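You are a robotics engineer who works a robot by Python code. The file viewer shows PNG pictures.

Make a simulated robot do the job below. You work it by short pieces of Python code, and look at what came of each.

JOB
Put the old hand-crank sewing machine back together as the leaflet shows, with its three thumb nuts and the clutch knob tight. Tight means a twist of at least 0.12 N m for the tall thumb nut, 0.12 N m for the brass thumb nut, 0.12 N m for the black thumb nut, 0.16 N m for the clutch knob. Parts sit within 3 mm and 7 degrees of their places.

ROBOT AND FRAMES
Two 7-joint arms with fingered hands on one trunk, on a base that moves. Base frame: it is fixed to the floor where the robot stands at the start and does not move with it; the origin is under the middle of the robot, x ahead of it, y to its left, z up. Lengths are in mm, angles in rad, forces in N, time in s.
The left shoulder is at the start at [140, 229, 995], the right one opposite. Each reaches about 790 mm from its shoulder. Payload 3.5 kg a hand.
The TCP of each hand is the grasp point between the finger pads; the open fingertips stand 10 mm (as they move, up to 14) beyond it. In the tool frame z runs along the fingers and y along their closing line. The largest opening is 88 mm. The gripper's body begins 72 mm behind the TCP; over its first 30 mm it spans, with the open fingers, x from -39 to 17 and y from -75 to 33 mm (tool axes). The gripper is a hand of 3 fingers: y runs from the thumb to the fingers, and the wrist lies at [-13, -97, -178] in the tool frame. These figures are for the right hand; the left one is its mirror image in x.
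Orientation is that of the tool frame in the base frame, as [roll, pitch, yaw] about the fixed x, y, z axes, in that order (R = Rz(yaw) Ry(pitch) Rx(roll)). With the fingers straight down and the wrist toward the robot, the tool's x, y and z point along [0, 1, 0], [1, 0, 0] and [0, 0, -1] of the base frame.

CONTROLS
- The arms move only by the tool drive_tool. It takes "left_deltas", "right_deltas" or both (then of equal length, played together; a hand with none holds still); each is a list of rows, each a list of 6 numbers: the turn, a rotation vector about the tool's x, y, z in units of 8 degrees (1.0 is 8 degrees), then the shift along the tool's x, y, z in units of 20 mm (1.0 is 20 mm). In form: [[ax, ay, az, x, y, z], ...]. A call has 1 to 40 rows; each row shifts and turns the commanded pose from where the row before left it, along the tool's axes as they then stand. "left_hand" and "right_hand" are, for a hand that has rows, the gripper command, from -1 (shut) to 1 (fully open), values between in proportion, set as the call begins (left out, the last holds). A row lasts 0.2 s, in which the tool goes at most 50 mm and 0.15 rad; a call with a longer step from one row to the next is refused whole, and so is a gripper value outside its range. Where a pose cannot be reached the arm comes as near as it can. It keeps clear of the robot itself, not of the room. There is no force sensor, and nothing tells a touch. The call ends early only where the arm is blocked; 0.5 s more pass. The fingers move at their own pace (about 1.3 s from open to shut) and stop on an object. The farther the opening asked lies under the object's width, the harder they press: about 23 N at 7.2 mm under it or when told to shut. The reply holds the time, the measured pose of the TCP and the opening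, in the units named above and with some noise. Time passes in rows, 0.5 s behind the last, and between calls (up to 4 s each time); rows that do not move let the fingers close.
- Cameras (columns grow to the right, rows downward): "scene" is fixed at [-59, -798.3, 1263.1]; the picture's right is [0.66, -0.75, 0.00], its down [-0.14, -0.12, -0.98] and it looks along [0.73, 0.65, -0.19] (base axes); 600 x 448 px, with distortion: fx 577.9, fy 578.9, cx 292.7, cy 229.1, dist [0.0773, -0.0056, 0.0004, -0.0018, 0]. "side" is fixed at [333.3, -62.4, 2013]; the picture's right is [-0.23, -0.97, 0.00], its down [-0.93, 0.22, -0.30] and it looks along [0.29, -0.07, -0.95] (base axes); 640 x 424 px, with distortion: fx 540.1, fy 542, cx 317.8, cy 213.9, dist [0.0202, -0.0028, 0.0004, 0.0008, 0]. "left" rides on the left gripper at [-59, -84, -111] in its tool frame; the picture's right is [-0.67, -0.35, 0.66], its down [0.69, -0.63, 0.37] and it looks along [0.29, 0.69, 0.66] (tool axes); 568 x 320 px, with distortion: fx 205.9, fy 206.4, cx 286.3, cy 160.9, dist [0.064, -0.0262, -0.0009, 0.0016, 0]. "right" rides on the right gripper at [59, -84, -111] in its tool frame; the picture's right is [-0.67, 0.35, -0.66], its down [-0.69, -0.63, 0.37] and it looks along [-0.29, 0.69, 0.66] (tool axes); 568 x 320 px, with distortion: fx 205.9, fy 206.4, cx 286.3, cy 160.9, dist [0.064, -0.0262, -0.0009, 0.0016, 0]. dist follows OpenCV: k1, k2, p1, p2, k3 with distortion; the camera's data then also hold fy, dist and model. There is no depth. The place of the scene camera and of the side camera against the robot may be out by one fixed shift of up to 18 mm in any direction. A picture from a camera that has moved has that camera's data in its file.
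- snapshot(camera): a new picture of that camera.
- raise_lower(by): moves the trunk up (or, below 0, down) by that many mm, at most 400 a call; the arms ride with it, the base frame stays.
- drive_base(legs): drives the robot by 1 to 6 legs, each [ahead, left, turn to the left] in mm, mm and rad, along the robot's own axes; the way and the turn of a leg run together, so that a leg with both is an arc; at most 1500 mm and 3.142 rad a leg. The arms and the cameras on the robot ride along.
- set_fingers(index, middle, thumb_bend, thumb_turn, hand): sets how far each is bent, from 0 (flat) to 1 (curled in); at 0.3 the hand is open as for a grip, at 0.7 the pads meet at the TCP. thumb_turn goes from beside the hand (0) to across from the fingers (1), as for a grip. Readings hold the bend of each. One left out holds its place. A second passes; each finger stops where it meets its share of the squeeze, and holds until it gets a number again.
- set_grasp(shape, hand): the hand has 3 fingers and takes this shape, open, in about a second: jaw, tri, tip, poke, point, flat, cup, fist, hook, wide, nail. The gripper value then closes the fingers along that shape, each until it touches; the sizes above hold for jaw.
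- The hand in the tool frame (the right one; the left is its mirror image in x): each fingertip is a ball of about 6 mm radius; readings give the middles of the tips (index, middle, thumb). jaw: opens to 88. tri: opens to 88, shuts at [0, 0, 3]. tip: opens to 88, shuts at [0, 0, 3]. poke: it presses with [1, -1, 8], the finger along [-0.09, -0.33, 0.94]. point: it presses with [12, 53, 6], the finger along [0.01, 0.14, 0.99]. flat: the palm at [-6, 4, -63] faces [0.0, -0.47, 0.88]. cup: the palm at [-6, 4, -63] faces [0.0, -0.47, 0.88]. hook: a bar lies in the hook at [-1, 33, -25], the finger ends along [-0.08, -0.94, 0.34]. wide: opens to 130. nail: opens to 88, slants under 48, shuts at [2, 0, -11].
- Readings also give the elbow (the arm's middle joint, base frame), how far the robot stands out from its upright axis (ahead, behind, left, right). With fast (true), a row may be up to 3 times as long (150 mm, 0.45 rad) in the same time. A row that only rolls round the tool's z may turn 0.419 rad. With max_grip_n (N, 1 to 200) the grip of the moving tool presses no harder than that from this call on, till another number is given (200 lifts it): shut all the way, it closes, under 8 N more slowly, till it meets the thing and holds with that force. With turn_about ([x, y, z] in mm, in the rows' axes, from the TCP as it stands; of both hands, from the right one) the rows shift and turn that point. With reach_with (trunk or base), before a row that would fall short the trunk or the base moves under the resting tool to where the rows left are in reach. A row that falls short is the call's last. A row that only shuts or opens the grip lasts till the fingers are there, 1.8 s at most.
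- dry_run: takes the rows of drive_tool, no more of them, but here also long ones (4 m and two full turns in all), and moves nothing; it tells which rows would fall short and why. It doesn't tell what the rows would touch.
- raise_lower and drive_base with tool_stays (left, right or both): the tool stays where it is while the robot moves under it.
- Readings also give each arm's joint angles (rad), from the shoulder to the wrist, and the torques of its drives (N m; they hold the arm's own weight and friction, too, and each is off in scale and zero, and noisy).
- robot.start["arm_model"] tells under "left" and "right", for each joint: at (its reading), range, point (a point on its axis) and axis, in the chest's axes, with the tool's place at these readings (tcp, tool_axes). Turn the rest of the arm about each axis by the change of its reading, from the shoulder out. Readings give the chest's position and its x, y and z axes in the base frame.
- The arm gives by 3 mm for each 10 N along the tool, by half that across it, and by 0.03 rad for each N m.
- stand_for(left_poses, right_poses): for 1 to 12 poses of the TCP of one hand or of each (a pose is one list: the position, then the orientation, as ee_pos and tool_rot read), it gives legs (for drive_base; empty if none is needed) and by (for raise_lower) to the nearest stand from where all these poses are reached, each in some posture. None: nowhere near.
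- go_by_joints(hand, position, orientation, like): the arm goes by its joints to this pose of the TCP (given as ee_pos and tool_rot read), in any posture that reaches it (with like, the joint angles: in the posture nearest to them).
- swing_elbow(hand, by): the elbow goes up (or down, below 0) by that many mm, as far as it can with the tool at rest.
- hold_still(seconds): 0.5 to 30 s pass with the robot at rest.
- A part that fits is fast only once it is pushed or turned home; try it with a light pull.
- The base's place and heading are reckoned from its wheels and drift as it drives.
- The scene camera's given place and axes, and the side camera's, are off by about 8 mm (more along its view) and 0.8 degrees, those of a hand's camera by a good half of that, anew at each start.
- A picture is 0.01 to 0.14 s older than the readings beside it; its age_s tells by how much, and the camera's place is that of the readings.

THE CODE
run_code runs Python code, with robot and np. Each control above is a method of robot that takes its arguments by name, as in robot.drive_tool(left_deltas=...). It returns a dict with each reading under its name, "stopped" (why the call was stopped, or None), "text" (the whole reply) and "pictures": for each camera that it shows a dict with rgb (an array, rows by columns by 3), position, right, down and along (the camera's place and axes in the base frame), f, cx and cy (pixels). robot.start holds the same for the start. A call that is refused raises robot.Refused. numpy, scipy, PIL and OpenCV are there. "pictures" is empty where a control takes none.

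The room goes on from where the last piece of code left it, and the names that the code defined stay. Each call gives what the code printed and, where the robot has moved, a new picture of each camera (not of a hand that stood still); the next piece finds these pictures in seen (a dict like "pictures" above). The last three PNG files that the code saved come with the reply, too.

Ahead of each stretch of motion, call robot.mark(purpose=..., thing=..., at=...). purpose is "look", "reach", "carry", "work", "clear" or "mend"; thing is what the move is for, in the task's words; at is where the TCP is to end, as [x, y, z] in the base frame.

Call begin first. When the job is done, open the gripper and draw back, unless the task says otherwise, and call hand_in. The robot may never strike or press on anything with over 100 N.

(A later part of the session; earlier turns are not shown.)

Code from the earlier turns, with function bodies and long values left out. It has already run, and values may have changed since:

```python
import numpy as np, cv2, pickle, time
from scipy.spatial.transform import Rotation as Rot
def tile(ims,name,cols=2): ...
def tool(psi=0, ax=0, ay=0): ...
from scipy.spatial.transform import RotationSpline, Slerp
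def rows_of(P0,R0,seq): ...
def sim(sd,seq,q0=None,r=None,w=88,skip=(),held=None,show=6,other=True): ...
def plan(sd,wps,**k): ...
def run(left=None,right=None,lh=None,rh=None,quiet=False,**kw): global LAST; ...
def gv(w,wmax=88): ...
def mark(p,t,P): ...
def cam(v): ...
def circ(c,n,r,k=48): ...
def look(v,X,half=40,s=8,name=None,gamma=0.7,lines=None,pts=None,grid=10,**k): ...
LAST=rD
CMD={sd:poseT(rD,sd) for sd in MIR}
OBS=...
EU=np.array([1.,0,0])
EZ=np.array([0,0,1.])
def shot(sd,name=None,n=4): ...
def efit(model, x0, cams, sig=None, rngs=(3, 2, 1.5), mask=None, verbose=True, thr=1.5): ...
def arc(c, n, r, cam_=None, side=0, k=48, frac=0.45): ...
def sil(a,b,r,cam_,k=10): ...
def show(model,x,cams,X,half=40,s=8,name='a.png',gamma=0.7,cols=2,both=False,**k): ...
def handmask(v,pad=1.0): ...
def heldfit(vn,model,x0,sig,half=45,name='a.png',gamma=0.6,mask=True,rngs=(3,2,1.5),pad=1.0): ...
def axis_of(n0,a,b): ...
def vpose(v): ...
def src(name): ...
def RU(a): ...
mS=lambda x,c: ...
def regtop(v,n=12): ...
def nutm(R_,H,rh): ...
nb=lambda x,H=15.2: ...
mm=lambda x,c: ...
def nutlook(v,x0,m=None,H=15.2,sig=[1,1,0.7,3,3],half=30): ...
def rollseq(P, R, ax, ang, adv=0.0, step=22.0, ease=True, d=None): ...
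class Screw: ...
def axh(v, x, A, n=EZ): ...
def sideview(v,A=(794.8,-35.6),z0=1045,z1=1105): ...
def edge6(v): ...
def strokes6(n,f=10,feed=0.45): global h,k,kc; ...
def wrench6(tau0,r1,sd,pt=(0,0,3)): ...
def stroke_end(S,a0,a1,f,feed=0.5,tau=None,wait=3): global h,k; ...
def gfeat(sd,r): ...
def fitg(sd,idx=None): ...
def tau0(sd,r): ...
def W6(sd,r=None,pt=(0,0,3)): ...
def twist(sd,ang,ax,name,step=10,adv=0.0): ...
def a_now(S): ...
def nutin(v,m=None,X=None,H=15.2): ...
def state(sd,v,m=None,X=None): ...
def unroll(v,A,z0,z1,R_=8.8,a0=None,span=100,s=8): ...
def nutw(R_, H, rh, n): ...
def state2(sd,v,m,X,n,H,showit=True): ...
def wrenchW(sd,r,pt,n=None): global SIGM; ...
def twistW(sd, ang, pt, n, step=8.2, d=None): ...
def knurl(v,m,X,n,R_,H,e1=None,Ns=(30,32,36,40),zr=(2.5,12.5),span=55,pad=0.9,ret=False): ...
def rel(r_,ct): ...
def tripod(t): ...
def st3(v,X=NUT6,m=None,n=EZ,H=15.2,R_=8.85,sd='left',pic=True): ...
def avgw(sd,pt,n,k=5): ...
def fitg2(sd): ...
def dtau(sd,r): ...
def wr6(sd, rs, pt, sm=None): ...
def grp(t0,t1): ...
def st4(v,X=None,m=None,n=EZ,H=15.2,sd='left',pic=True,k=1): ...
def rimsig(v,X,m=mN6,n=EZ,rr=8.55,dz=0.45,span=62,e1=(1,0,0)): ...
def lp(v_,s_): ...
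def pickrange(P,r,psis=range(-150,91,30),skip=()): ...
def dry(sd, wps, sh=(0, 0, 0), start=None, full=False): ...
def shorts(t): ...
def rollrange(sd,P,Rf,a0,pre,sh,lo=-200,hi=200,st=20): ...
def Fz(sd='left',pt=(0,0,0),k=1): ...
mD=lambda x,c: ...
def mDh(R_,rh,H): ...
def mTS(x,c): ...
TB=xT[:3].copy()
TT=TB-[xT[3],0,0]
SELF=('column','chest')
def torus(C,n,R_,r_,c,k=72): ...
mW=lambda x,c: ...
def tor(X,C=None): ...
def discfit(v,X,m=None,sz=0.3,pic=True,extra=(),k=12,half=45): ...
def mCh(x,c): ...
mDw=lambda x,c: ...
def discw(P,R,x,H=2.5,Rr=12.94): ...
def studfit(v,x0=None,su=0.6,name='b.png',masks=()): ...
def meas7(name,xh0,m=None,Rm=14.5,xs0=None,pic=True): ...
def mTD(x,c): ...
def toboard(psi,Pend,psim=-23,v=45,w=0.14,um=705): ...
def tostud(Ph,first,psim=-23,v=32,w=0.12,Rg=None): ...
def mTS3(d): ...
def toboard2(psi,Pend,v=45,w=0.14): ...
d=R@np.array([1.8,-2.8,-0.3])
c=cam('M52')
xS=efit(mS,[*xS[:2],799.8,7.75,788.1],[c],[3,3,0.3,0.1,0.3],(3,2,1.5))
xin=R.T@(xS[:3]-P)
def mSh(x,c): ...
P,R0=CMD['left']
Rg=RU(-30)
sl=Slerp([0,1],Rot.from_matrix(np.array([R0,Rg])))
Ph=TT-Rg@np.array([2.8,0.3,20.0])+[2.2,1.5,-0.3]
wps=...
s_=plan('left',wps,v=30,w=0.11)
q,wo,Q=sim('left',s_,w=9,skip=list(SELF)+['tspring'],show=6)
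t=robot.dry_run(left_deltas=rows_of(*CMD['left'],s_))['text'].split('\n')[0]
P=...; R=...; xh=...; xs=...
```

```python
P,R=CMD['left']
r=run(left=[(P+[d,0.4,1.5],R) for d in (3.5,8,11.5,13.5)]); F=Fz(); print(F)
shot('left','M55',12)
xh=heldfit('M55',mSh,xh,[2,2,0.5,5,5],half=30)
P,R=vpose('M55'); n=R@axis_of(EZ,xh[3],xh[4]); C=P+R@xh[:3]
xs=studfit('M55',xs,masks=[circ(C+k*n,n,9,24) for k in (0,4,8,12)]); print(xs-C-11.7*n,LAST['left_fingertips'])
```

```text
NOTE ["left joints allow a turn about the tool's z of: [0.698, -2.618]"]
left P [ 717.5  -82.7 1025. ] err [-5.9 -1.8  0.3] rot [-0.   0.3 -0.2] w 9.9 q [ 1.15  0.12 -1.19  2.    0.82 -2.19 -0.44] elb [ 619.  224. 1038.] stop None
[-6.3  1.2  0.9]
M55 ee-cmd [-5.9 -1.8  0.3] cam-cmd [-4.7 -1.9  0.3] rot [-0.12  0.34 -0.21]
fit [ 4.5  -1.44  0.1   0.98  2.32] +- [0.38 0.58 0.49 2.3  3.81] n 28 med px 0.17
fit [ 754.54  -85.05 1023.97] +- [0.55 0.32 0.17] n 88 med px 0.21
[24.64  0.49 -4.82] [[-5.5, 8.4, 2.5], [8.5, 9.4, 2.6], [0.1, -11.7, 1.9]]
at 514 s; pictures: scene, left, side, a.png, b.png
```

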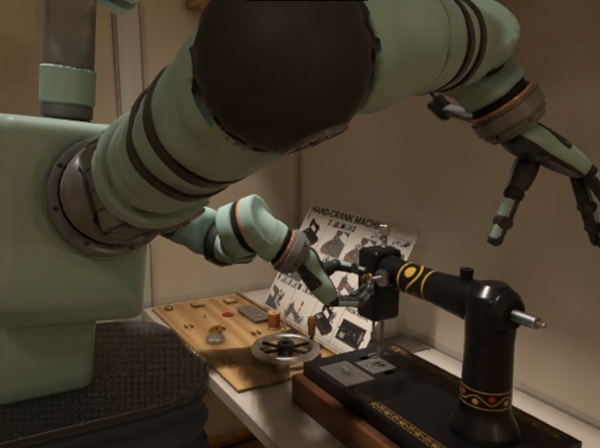

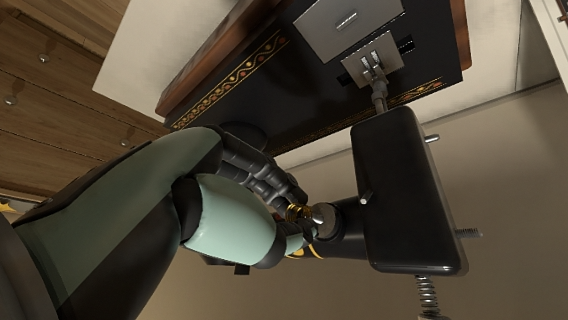

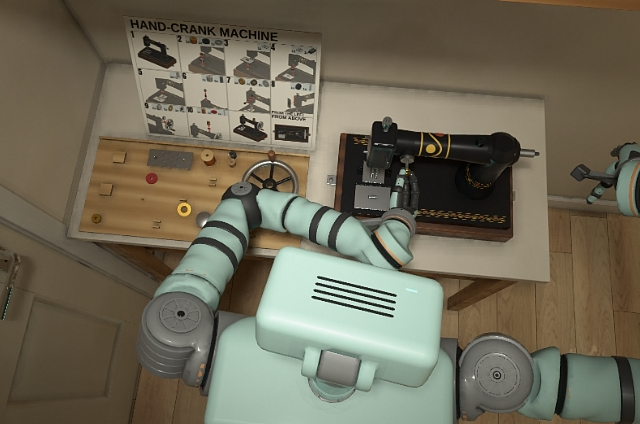

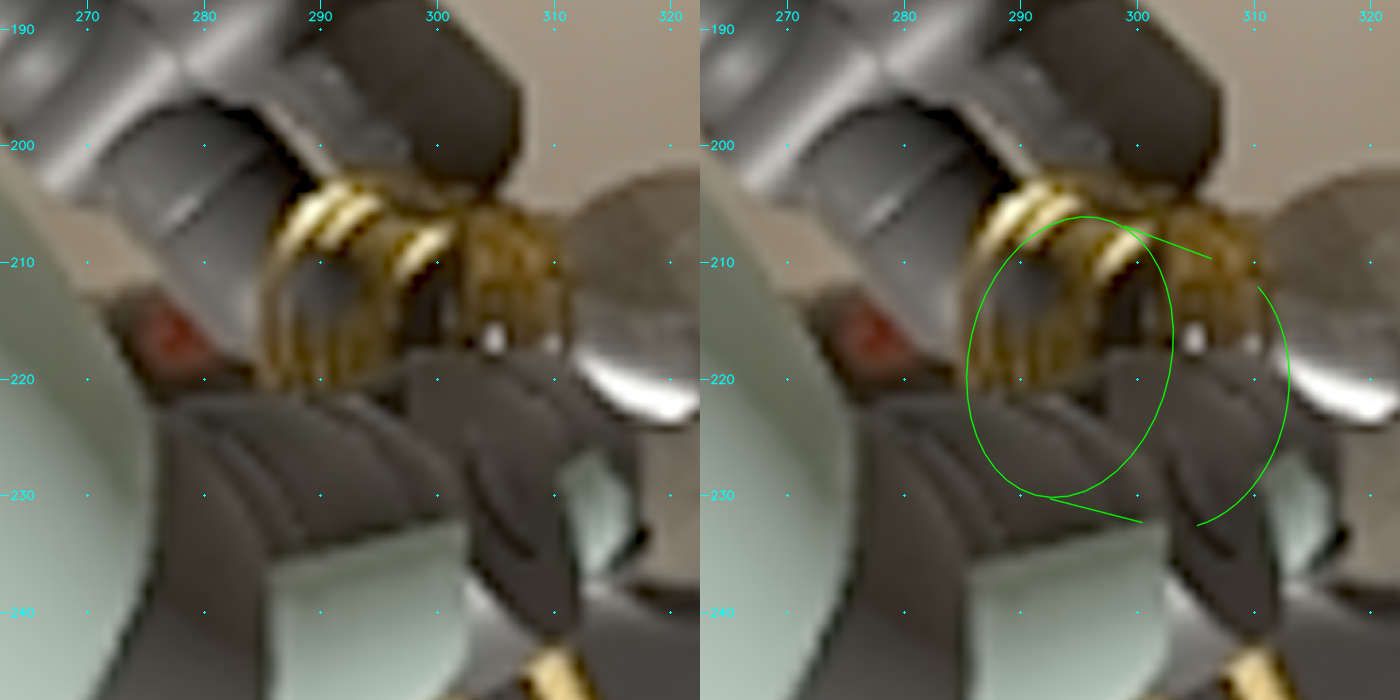

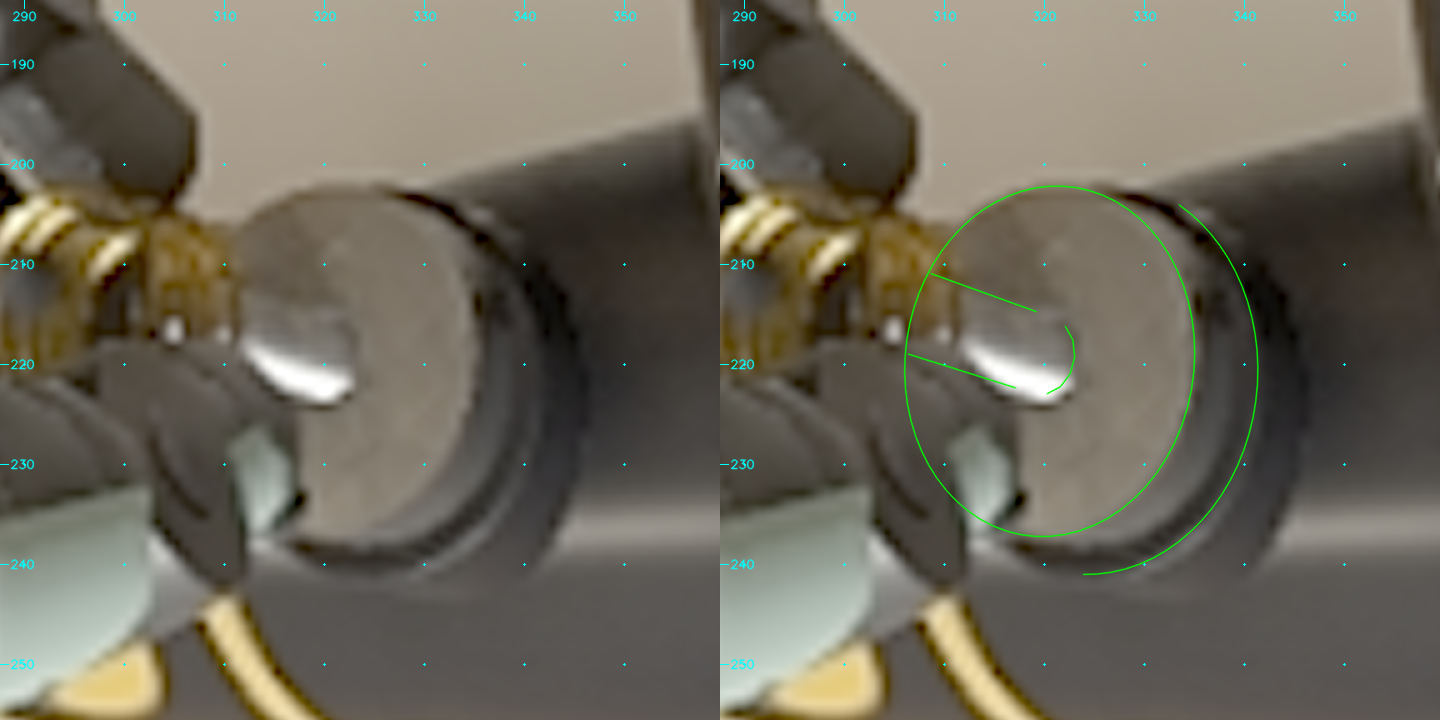

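```python
xh=heldfit('M55',mSh,[3.1,0.1,-0.8,2,1],[1,1,0.8,4,4],half=30,rngs=(1.5,1.5))
P,R=vpose('M55'); n=R@axis_of(EZ,xh[3],xh[4]); C=P+R@xh[:3]; print(C,xs-C-11.7*n,xs-C)
shot('scene','C26',24); shot('side','S7',24)
LL=[circ(C,n,7.75,32),circ(C+11.7*n,n,7.75,32)]
ims=[]
for k in ('C26','S7'):
    c=cam(k); L2=[L[0] if isinstance(L,tuple) else L for L in mTS([*xs,27,14.88],c)]
    ims+=[look(c,TT,20,18,None,0.6),look(c,TT,20,18,None,0.6,LL+L2)]
tile(ims,'b.png',2)
```

```text
fit [ 3.66  0.15 -0.99  2.02 -0.43] +- [0.53 0.65 0.71 3.53 3.67] n 20 med px 0.47
[ 717.12  -85.98 1026.76] [25.73  0.66 -2.44] [37.43  0.92 -2.79]
at 514 s; pictures: a.png, b.png
```

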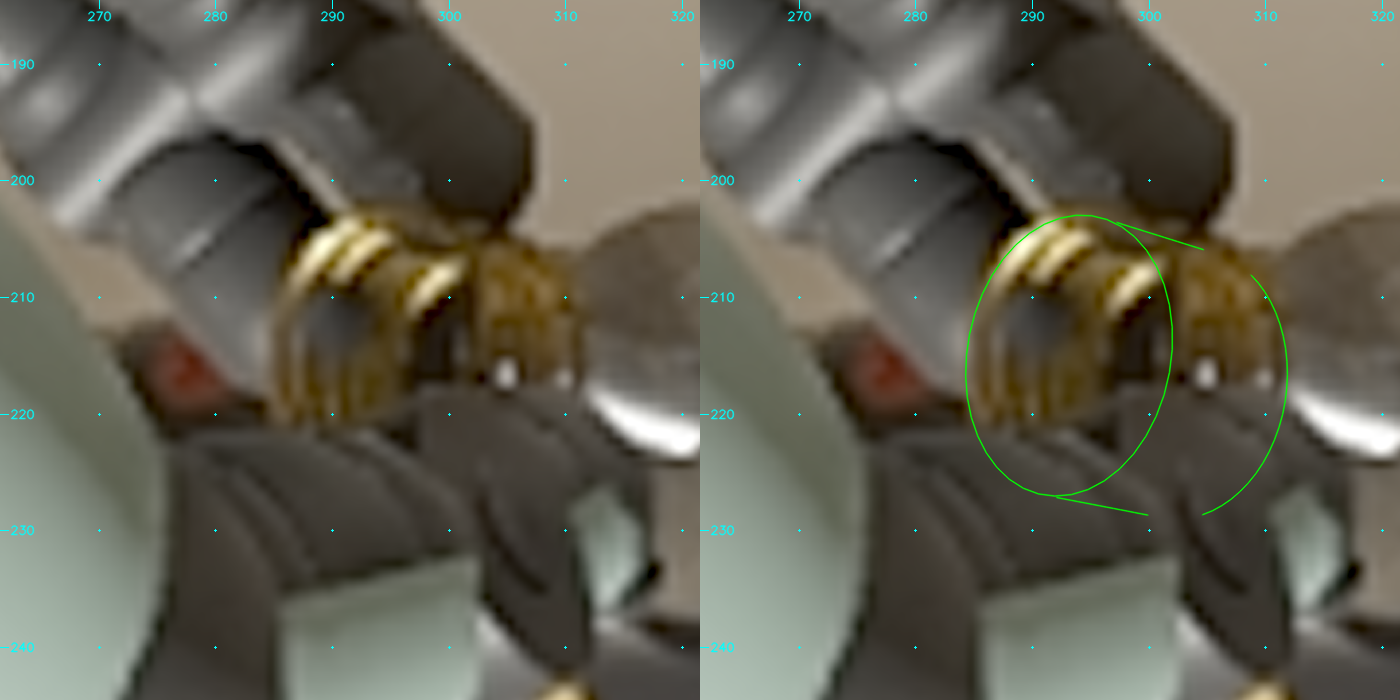

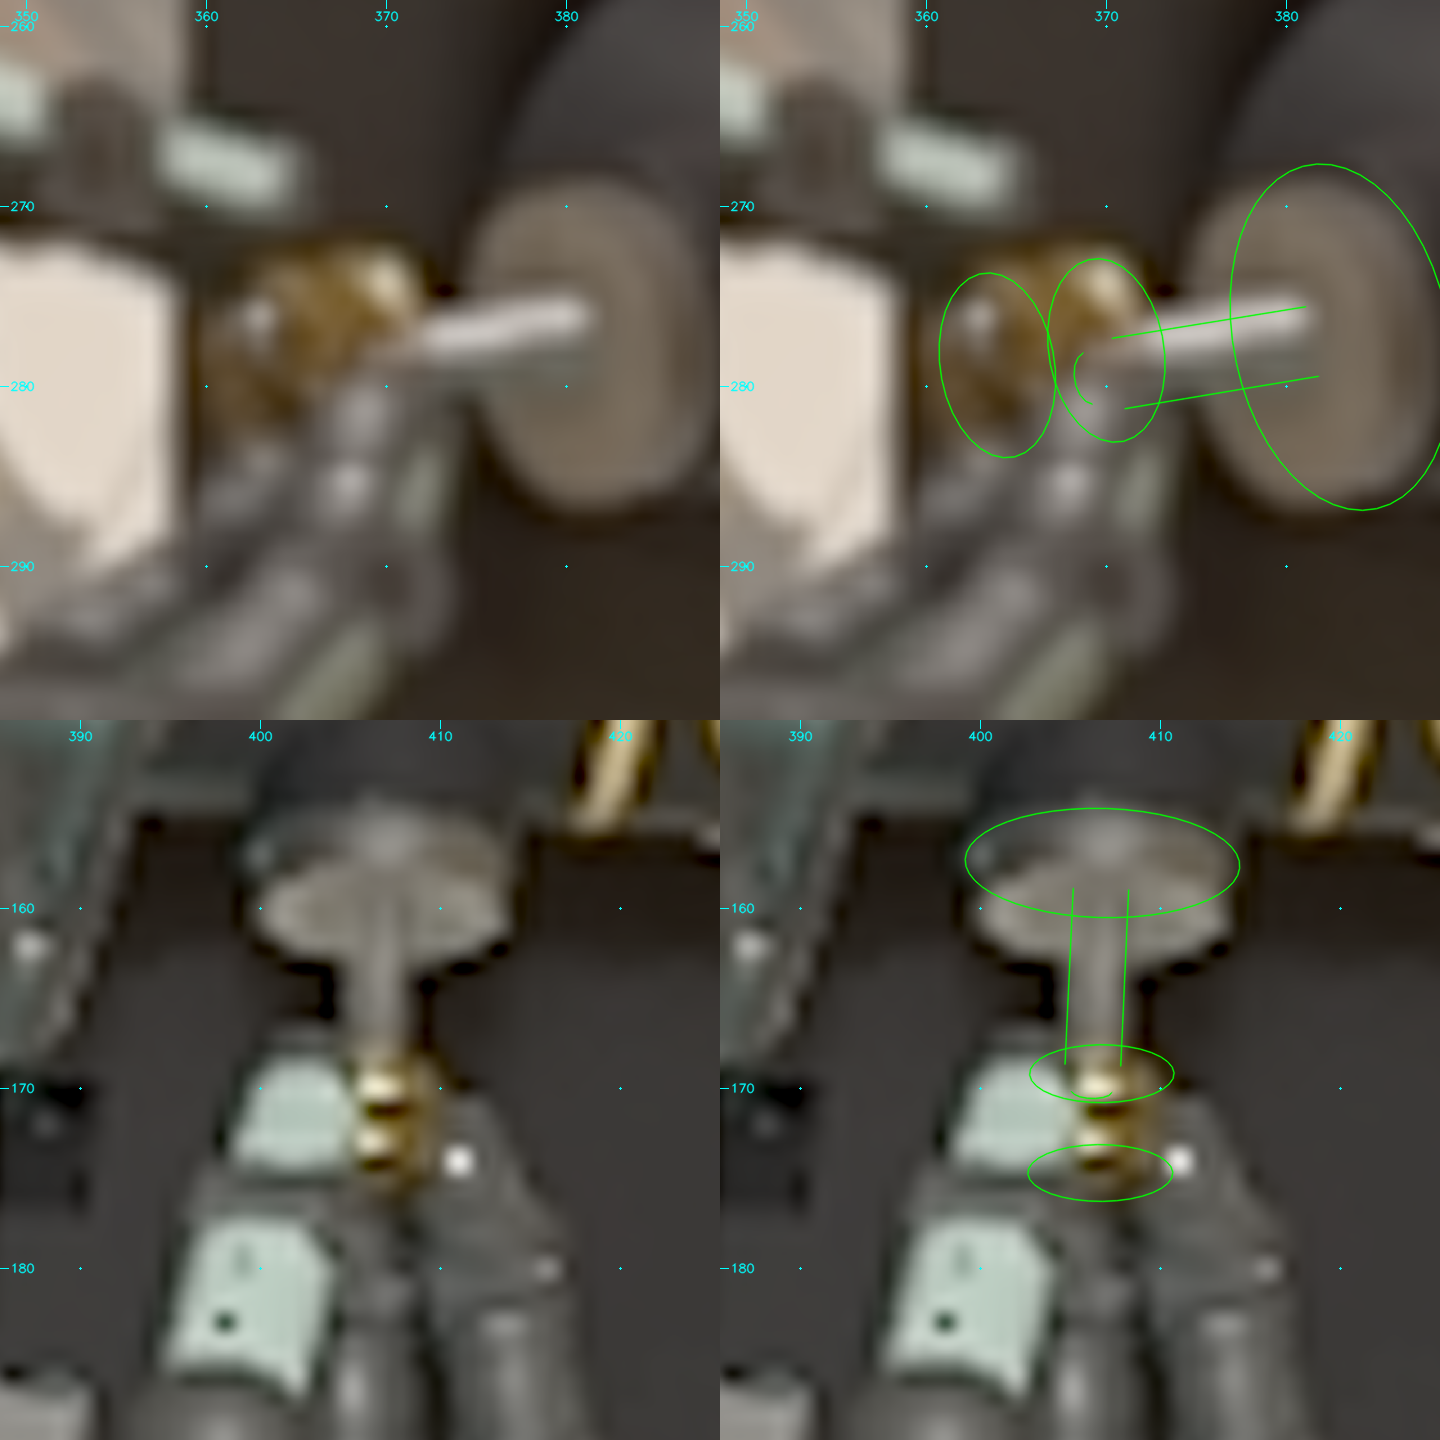

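```python
P,R=CMD['left']
r=run(left=[(P+[-3.0,0.1,-0.4],R),(P+[-3.0,0.4,-1.6],R),(P+[-2.0,0.4,-2.2],R),(P+[0.0,0.4,-2.2],R)]); F=Fz(); print(F)
shot('left','M56',12)
xh=heldfit('M56',mSh,[3.1,0.1,-0.2,2,1],[1,1,0.8,4,4],half=30,rngs=(1.5,1.5))
P,R=vpose('M56'); n=R@axis_of(EZ,xh[3],xh[4]); C=P+R@xh[:3]
xs=studfit('M56',xs,masks=[circ(C+k*n,n,9,24) for k in (0,4,8,12)]); print(xs-C-11.7*n,LAST['left_fingertips'])
```

```text
NOTE ["left joints allow a turn about the tool's z of: [0.698, -2.618]"]
left P [ 721.7  -82.1 1022.7] err [-1.7 -1.6  0.2] rot [-0.   0.3 -0.2] w 7.6 q [ 1.15  0.13 -1.2   2.    0.81 -2.18 -0.44] elb [ 622.  227. 1038.] stop None
[-1.6 -2.1  0.2]
M56 ee-cmd [-1.7 -1.6  0.2] cam-cmd [-1.5 -1.5  1.3] rot [-0.14  0.21 -0.25]
fit [ 3.54  0.03 -0.3   1.4   0.27] +- [0.44 0.67 0.71 2.55 3.58] n 16 med px 0.12
fit [ 754.48  -85.61 1024.36] +- [0.55 0.33 0.17] n 74 med px 0.14
[21.25 -0.72 -0.55] [[-5.4, 9.1, 4.3], [9.0, 10.3, 4.2], [0.8, -11.7, 1.4]]
at 515 s; pictures: scene, left, side, a.png, b.png
```

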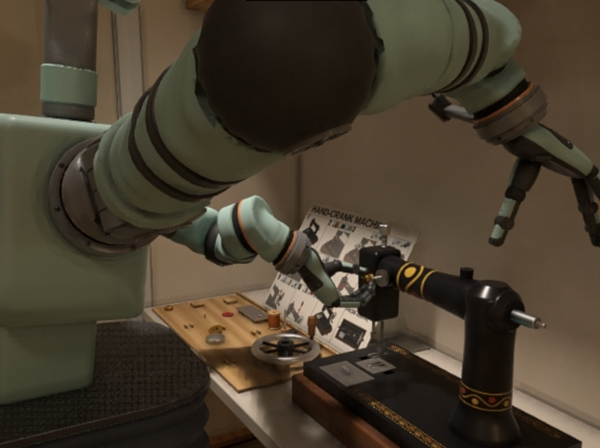

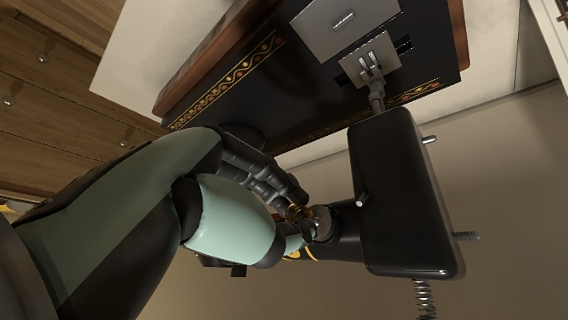

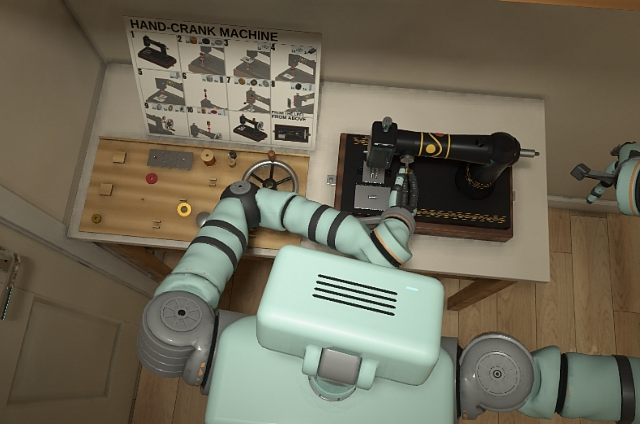

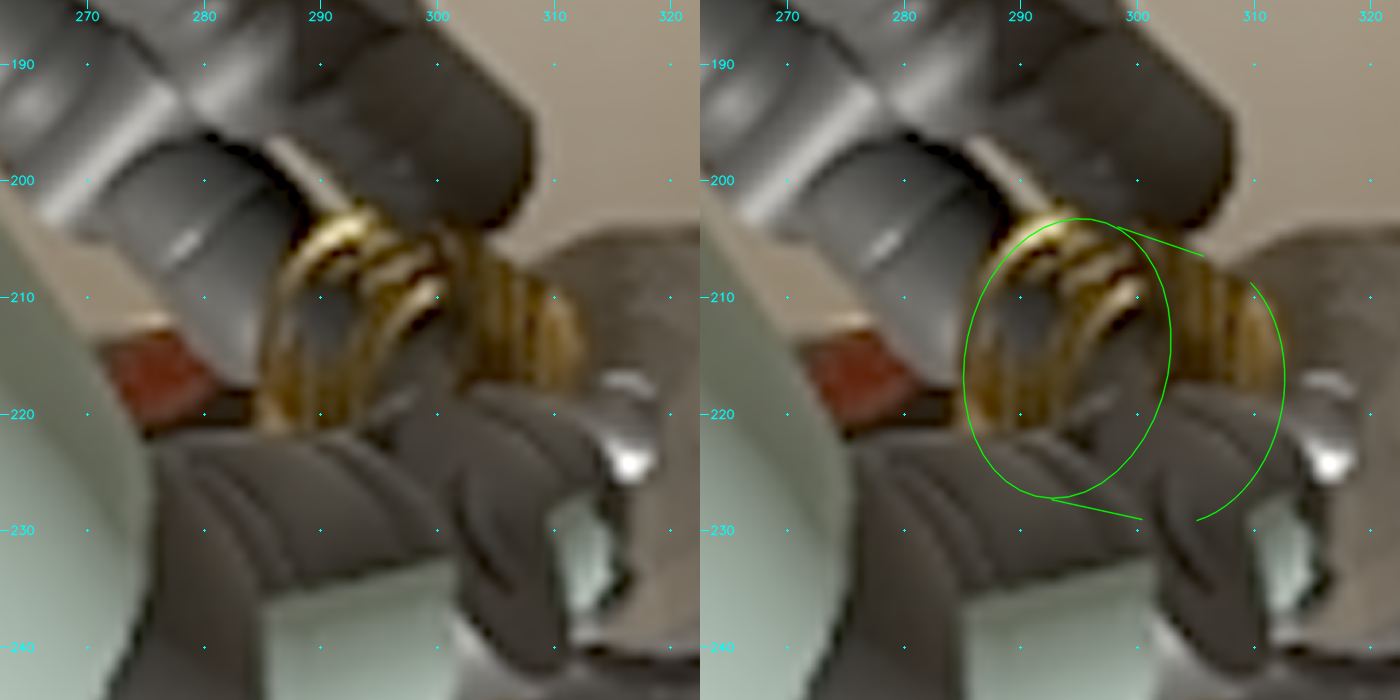

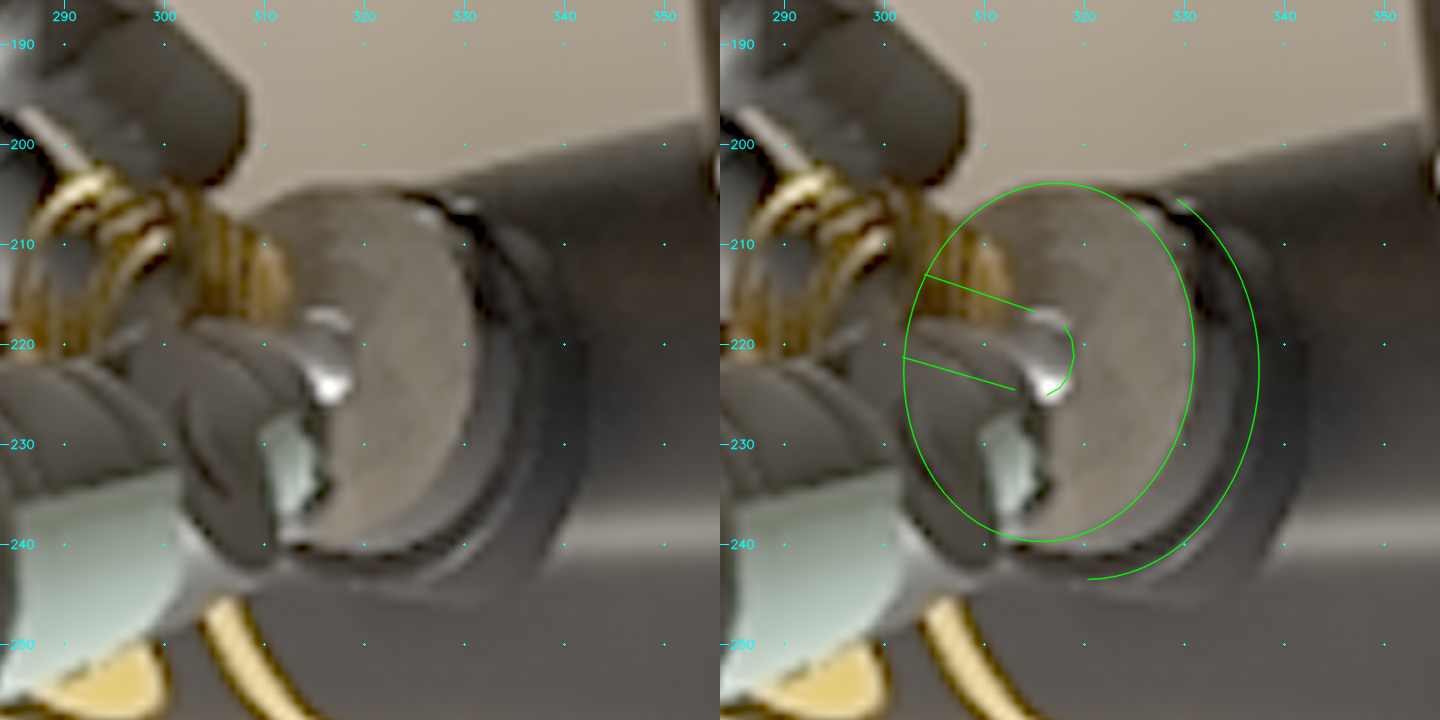

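```python
P,R=CMD['left']
r=run(left=[(P+[d,-0.7,-0.4],R) for d in (3,8,13,17,19)]); F=Fz(); print(F)
shot('left','M57',12)
xh=heldfit('M57',mSh,[3.3,0.1,-0.8,2,1],[1,1,0.8,4,4],half=30,rngs=(1.5,1.5))
P,R=vpose('M57'); n=R@axis_of(EZ,xh[3],xh[4]); C=P+R@xh[:3]; print(C,P,LAST['left_fingertips'])
```

```text
NOTE ["left joints allow a turn about the tool's z of: [0.698, -2.618]"]
left P [ 738.3  -83.4 1023. ] err [-4.1 -2.2  0.9] rot [-0.1  0.2 -0.3] w 6.9 q [ 1.18  0.16 -1.19  1.96  0.8  -2.09 -0.48] elb [ 628.  227. 1047.] stop None
[-3.5 -1.4  1.8]
M57 ee-cmd [-4.1 -2.2  0.9] cam-cmd [-4.4 -1.  -0.1] rot [-0.14  0.17 -0.23]
fit [ 3.05  0.4  -0.83  0.26  0.18] +- [0.54 0.64 0.7  3.5  3.67] n 16 med px 0.11
[ 737.28  -85.65 1023.72] [ 738.12  -82.82 1022.53] [[-5.9, 8.6, 3.6], [10.5, 9.9, 4.2], [0.8, -11.7, 1.4]]
at 516 s; pictures: scene, left, side, a.png
```

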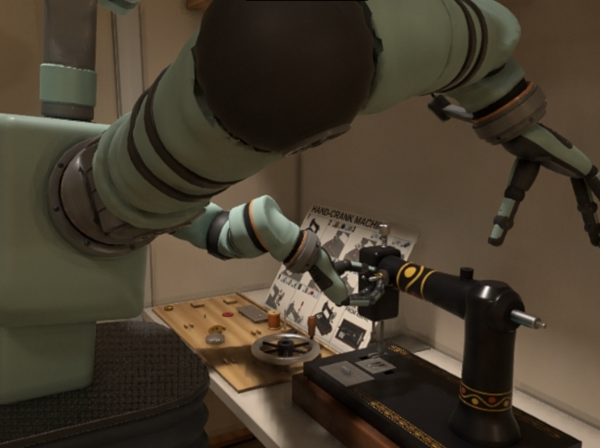

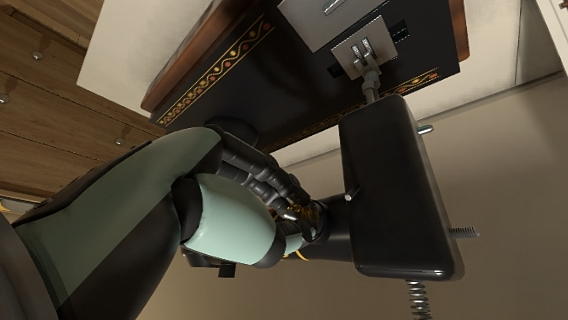

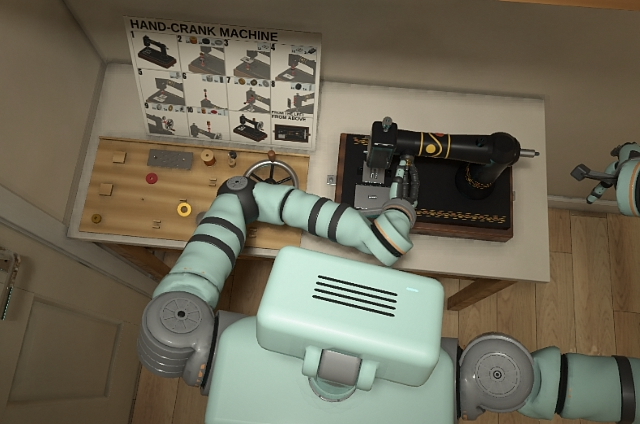

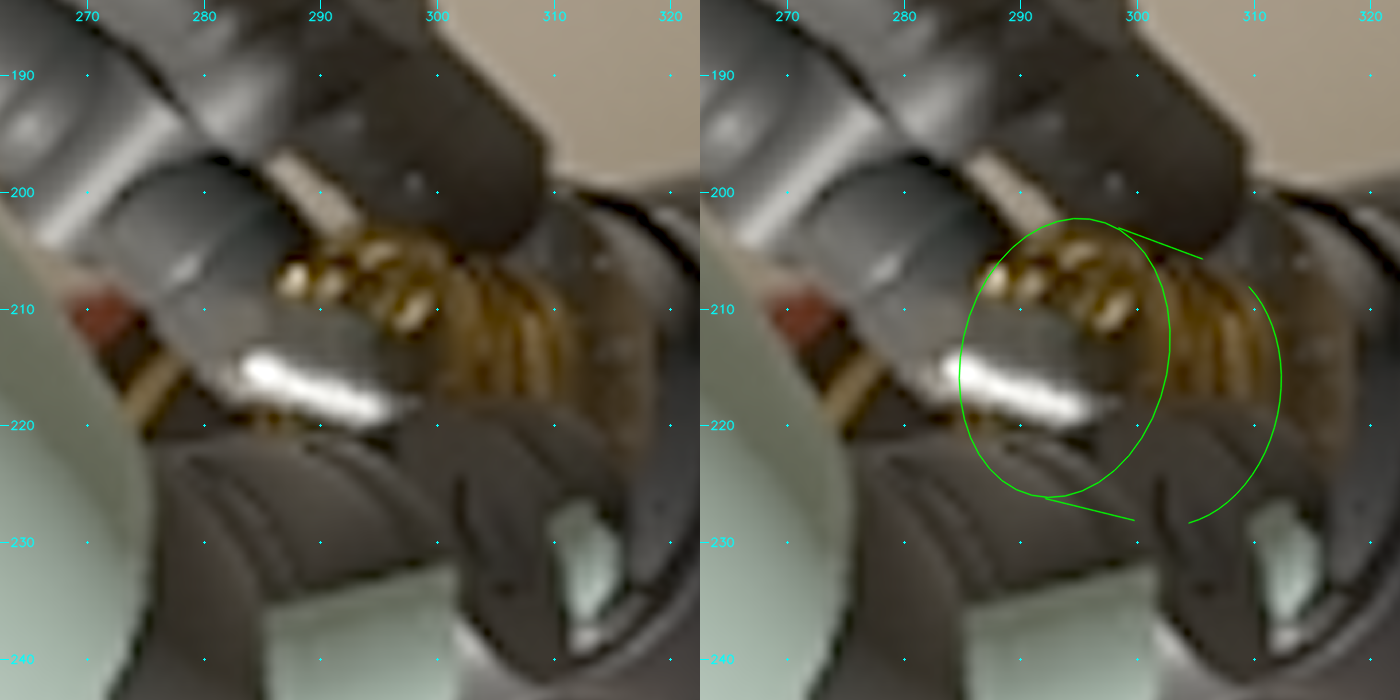

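```python
P,R0=CMD['left']
mark('clear','brass spring',[709,-84,1024])
r=run(left=[(P+[-0.5,-1,0.5],R0)],lh=gv(27),max_grip_n=30,quiet=True)
r=run(left=[(np.array([u,P[1]-1,P[2]+0.5]),R0) for u in (737,725,714,711)])
shot('left','M58',12); c=cam('M58'); c['mask']=handmask('M58',0.9)
def mTSp(x,c):
    B=np.array(x[:3]); T=B-[27,0,0]; D=B-[5.7,0,0]; S=B+[-x[3],x[4],x[5]]
    return [arc(B,EU,14.88,c,1,64,frac=0.4),arc(D,EU,12.94,c,1,64,frac=0.7),arc(T+[0.2,0,0],EU,2.2,c,-1,16),circ(S+[0.6,0,0],EU,7.75,40)]+sil(S+[1,0,0],S+[10.7,0,0],7.75,c,14)+[arc(S+[11.2,0,0],EU,7.75,c,1,frac=0.35)]
x=efit(mTSp,[*TB,17.4,0,0],[c],[0.7,2,2,1.5,0.5,1.5],(3,2,1.5),thr=0.8); show(mTSp,x,[c],TB-[12,0,0],30,12,'a.png',0.5,both=True)
```

```text
NOTE ["left joints allow a turn about the tool's z of: [0.698, -2.618]"]
NOTE ["left joints allow a turn about the tool's z of: [0.524, -2.618]"]
left P [ 707.8  -83.3 1022.5] err [-3.2 -1.1 -0.1] rot [-0.   0.2 -0.4] w 27.3 q [ 1.12  0.09 -1.2   2.01  0.82 -2.24 -0.42] elb [ 614.  217. 1030.] stop None
M58 ee-cmd [-3.2 -1.1 -0.1] cam-cmd [-2.1 -0.5  0.1] rot [-0.15  0.1  -0.17]
fit [ 754.81  -84.79 1024.04   17.96   -0.11   -0.05] +- [0.63 0.35 0.19 0.79 0.42 0.29] n 137 med px 0.24
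at 518 s; pictures: scene, left, side, a.png
```

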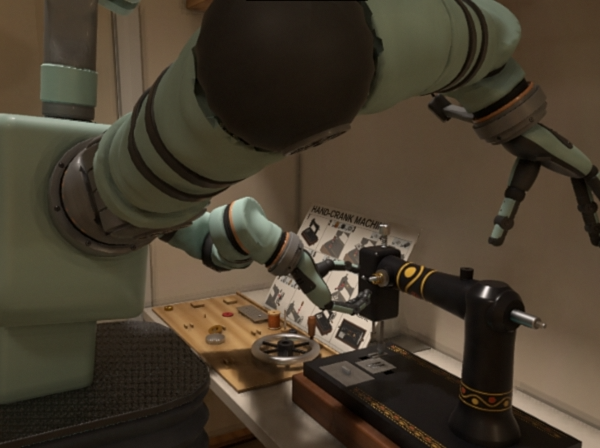

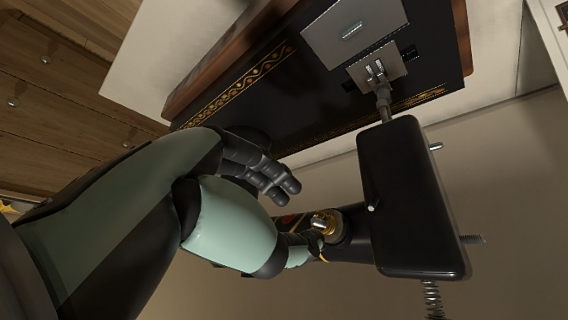

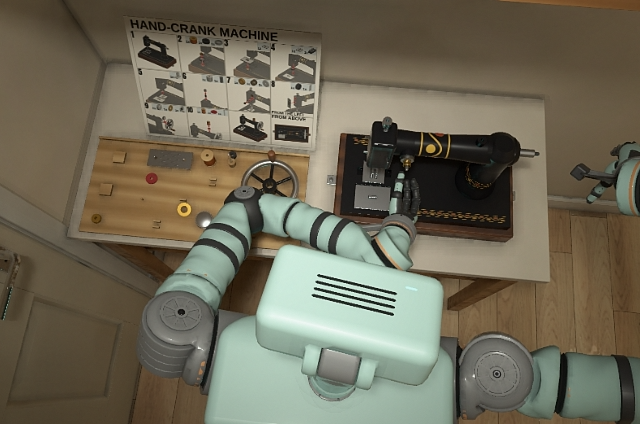

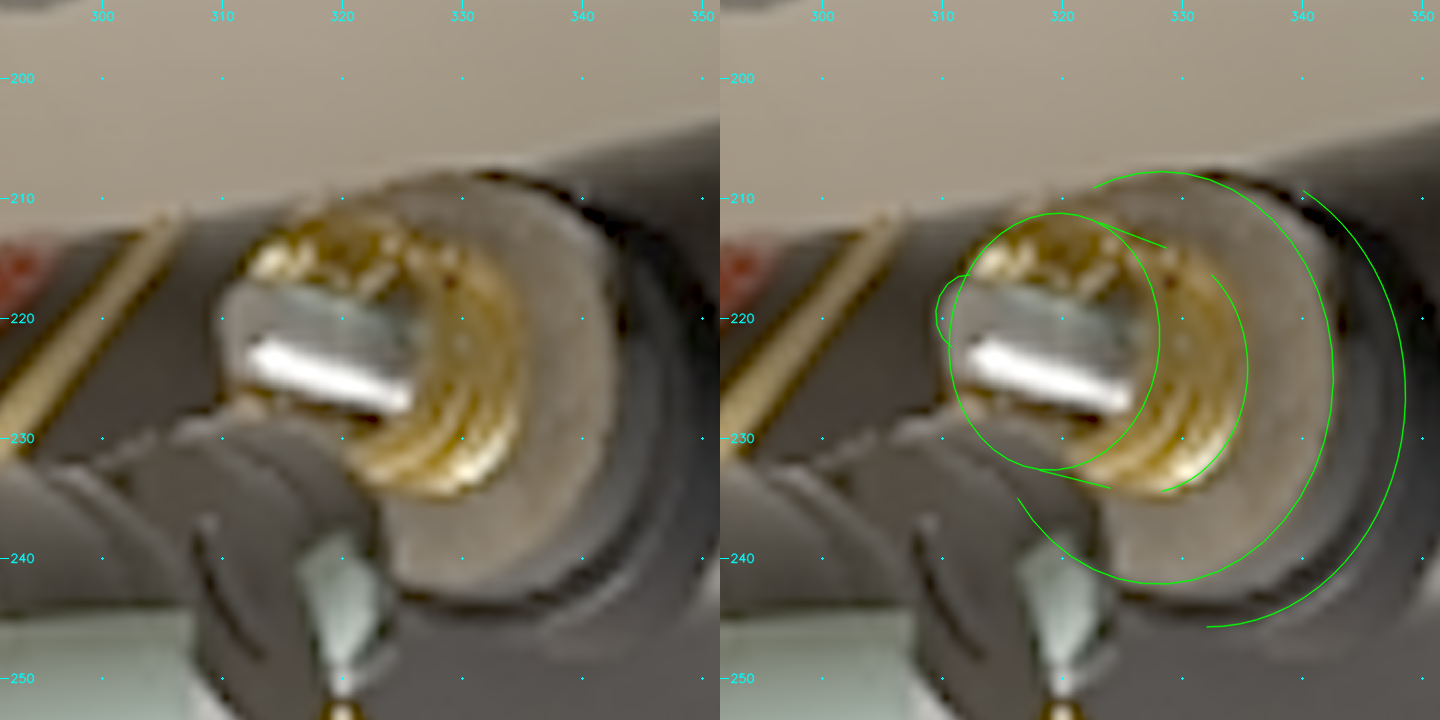

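```python
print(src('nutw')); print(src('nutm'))
cs=[cam(k) for k in ('L39','L38','L70')]
for c,k in zip(cs,('L39','L38','L70')): c['mask']=handmask(k,1.0)
def mN(x,c):
    T=np.array(x[:3]); Rr=x[3]
    return [arc(T-[0,0,0.5],EZ,Rr-0.5,c,-1),circ(T,EZ,3.0,20)]+sil([x[0],x[1],788.8],T-[0,0,1.5],Rr,c,10)+[arc([x[0],x[1],788.3],EZ,Rr,c,1,frac=0.4)]
xN=efit(mN,[635.8,602.7,795.5,11],cs,[3,3,2,1],(3,2,1.5)); show(mN,xN,cs,xN[:3],22,14,'a.png',cols=3)
def toboard3(psi,Pend,psim=-23,v=45,w=0.14,um=705,mid=(675,500,870),f=0.5):
    P,R0=CMD['left']; Rm=tool(psim); sl=Slerp([0,1],Rot.from_matrix(np.array([R0,Rm])))
    wps=[(np.array([700,10,1020.]),sl(0.12).as_matrix()),(np.array([um,190,965.]),sl(0.55).as_matrix()),(np.array([690,370,905.]),sl(0.97).as_matrix()),(np.array(mid,float),tool(psim+f*(psi-psim))),(np.array(Pend,float),tool(psi))]
    return plan('left',wps,v=v,w=w)
for psi in (30,45,60,75):
    s_=toboard3(psi,[636,602,825.],f=0.6); s_+=[(np.array([636,602,797.]),tool(psi))]
    q,wo,Q=sim('left',s_,w=32,skip=list(SELF)+['bnut','tens'],show=3); print({k:round(x[0]) for k,x in wo.items() if k[1] in('handle','wallL') and x[0]<70})
    print(robot.dry_run(left_deltas=rows_of(*CMD['left'],s_))['text'].split('\n')[0])
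```

```text
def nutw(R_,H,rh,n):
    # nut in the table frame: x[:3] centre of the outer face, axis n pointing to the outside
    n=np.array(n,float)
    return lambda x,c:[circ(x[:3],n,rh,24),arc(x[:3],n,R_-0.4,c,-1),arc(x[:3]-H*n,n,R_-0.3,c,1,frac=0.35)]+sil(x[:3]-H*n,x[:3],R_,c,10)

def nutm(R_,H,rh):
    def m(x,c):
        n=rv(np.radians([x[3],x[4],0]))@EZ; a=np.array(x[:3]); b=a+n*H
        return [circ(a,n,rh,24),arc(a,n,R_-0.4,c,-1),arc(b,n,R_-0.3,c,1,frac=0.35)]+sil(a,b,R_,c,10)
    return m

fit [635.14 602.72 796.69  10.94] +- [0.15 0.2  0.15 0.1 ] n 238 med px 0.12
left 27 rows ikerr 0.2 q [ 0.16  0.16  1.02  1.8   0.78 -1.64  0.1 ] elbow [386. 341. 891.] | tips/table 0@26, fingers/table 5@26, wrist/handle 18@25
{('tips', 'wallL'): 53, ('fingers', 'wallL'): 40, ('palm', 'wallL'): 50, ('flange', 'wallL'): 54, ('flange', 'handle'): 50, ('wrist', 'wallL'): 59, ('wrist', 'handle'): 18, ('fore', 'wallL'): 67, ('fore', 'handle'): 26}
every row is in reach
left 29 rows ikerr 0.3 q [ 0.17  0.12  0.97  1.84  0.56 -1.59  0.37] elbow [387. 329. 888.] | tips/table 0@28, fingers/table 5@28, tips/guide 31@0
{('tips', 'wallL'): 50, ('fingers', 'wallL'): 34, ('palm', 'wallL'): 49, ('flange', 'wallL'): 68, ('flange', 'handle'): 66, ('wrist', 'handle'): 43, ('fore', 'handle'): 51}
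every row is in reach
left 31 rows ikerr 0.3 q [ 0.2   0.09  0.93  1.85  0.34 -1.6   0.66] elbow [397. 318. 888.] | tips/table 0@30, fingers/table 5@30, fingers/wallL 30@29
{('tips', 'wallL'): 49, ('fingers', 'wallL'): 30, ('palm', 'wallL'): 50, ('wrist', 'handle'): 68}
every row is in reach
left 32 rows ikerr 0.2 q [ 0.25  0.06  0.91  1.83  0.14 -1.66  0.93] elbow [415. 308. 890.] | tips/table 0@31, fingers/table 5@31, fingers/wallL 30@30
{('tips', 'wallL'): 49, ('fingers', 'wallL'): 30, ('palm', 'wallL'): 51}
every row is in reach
at 518 s; pictures: scene, side, a.png
```

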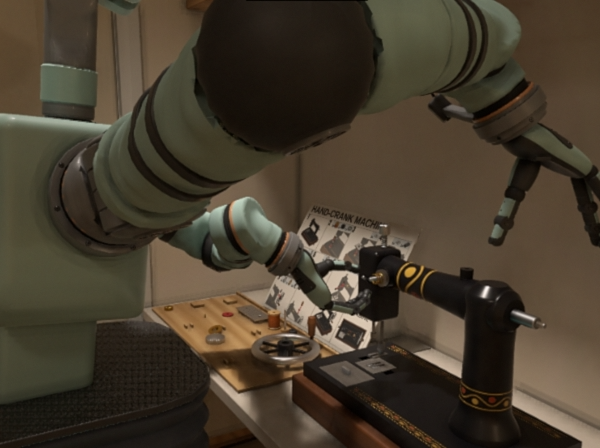

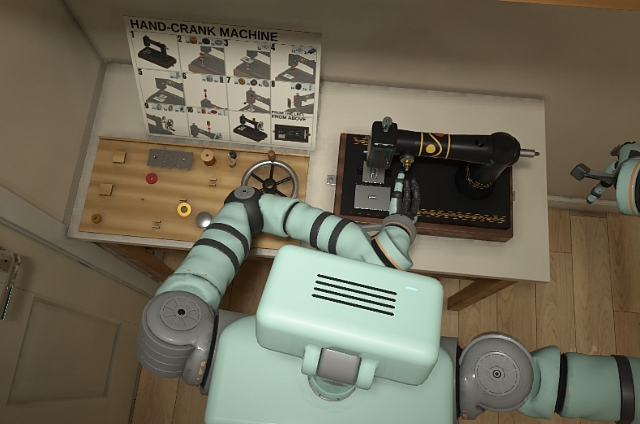

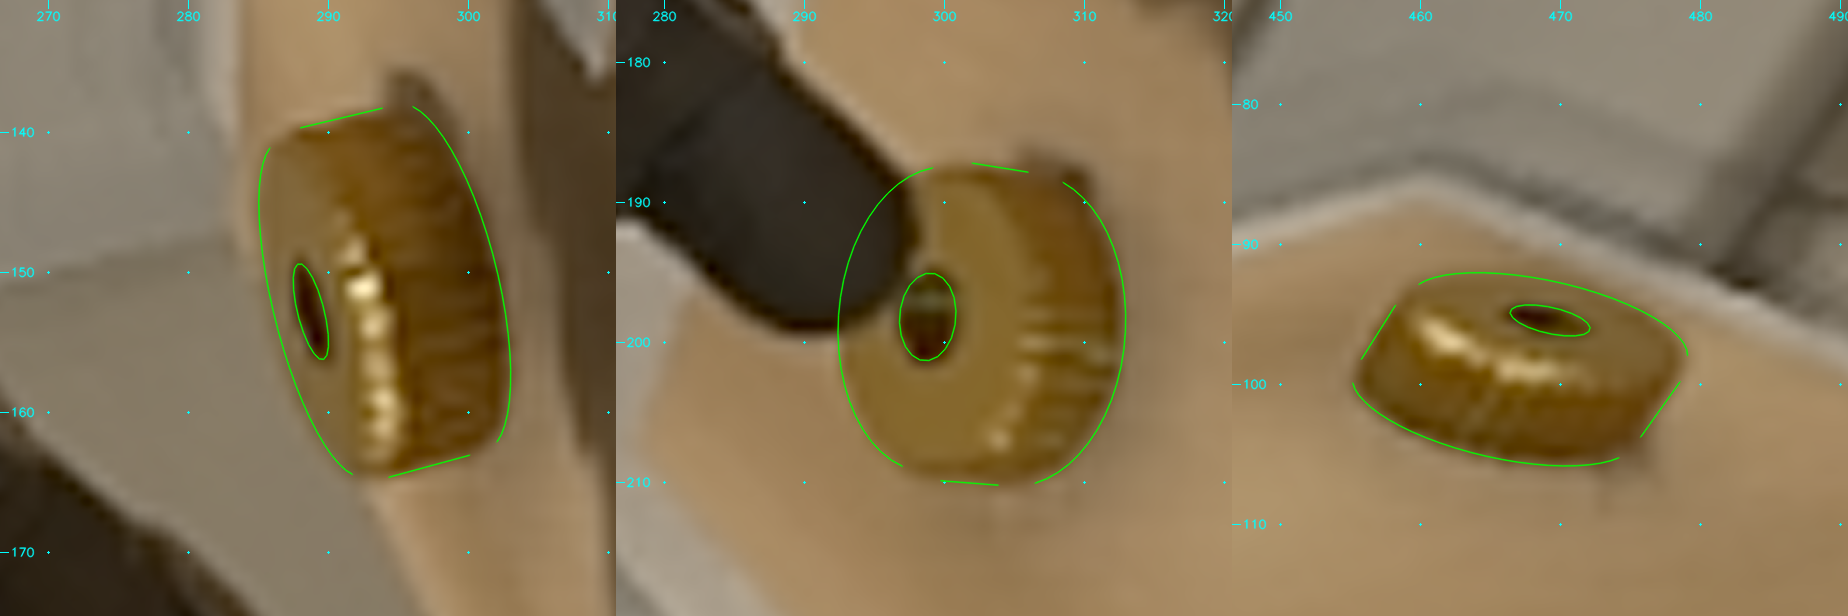

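```python
BN=xN[:3].copy()
Rn=tool(55); Pn=BN-Rn@np.array([1.5,0.5,0.3])
s_=toboard3(55,Pn+[0,-2,23],f=0.6)
q,wo,Q=sim('left',s_,w=32,skip=list(SELF)+['tens'],show=5)
t=robot.dry_run(left_deltas=rows_of(*CMD['left'],s_+[(Pn,Rn)]))['text'].split('\n')[0]; print(len(s_),t)
if 'every row' in t and min(x[0] for x in wo.values())>5:
    mark('reach','brass thumb nut',Pn)
    r=run(left=s_,lh=gv(32))
    shot('left','M59',12); c=cam('M59'); c['mask']=handmask('M59',0.9)
    xn=efit(mN,xN,[c],[3,3,0.3,0.1],(4,3,2,1.5)); P,R=vpose('M59'); xin=R.T@(xn[:3]-P); print(xin)
    show(mN,xn,[c],xn[:3],30,12,'a.png',0.7,both=True)
```

```text
left 29 rows ikerr 0.3 q [ 0.22  0.1   0.96  1.92  0.44 -1.7   0.57] elbow [403. 320. 889.] | tips/bnut 17@28, fingers/bnut 22@28, tips/table 23@28, fingers/table 28@28, tips/guide 31@0
29 every row is in reach
NOTE ["left joints allow a turn about the tool's z of: [5.061, -2.443]"]
left P [637.6 597.9 822.4] err [ 1.5 -1.5  2.4] rot [-0.3  0.1 -0.2] w 30.8 q [ 0.    0.3   0.7   1.93  0.61 -1.72  0.91] elb [341. 383. 898.] stop None
M59 ee-cmd [ 1.5 -1.5  2.4] cam-cmd [ 1.1 -0.5  1.4] rot [-0.12 -0.04 -0.19]
fit [634.93 602.48 796.47  10.87] +- [0.19 0.23 0.27 0.09] n 69 med px 0.25
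[ 4.37  1.91 25.42]
at 525 s; pictures: scene, left, side, a.png
```

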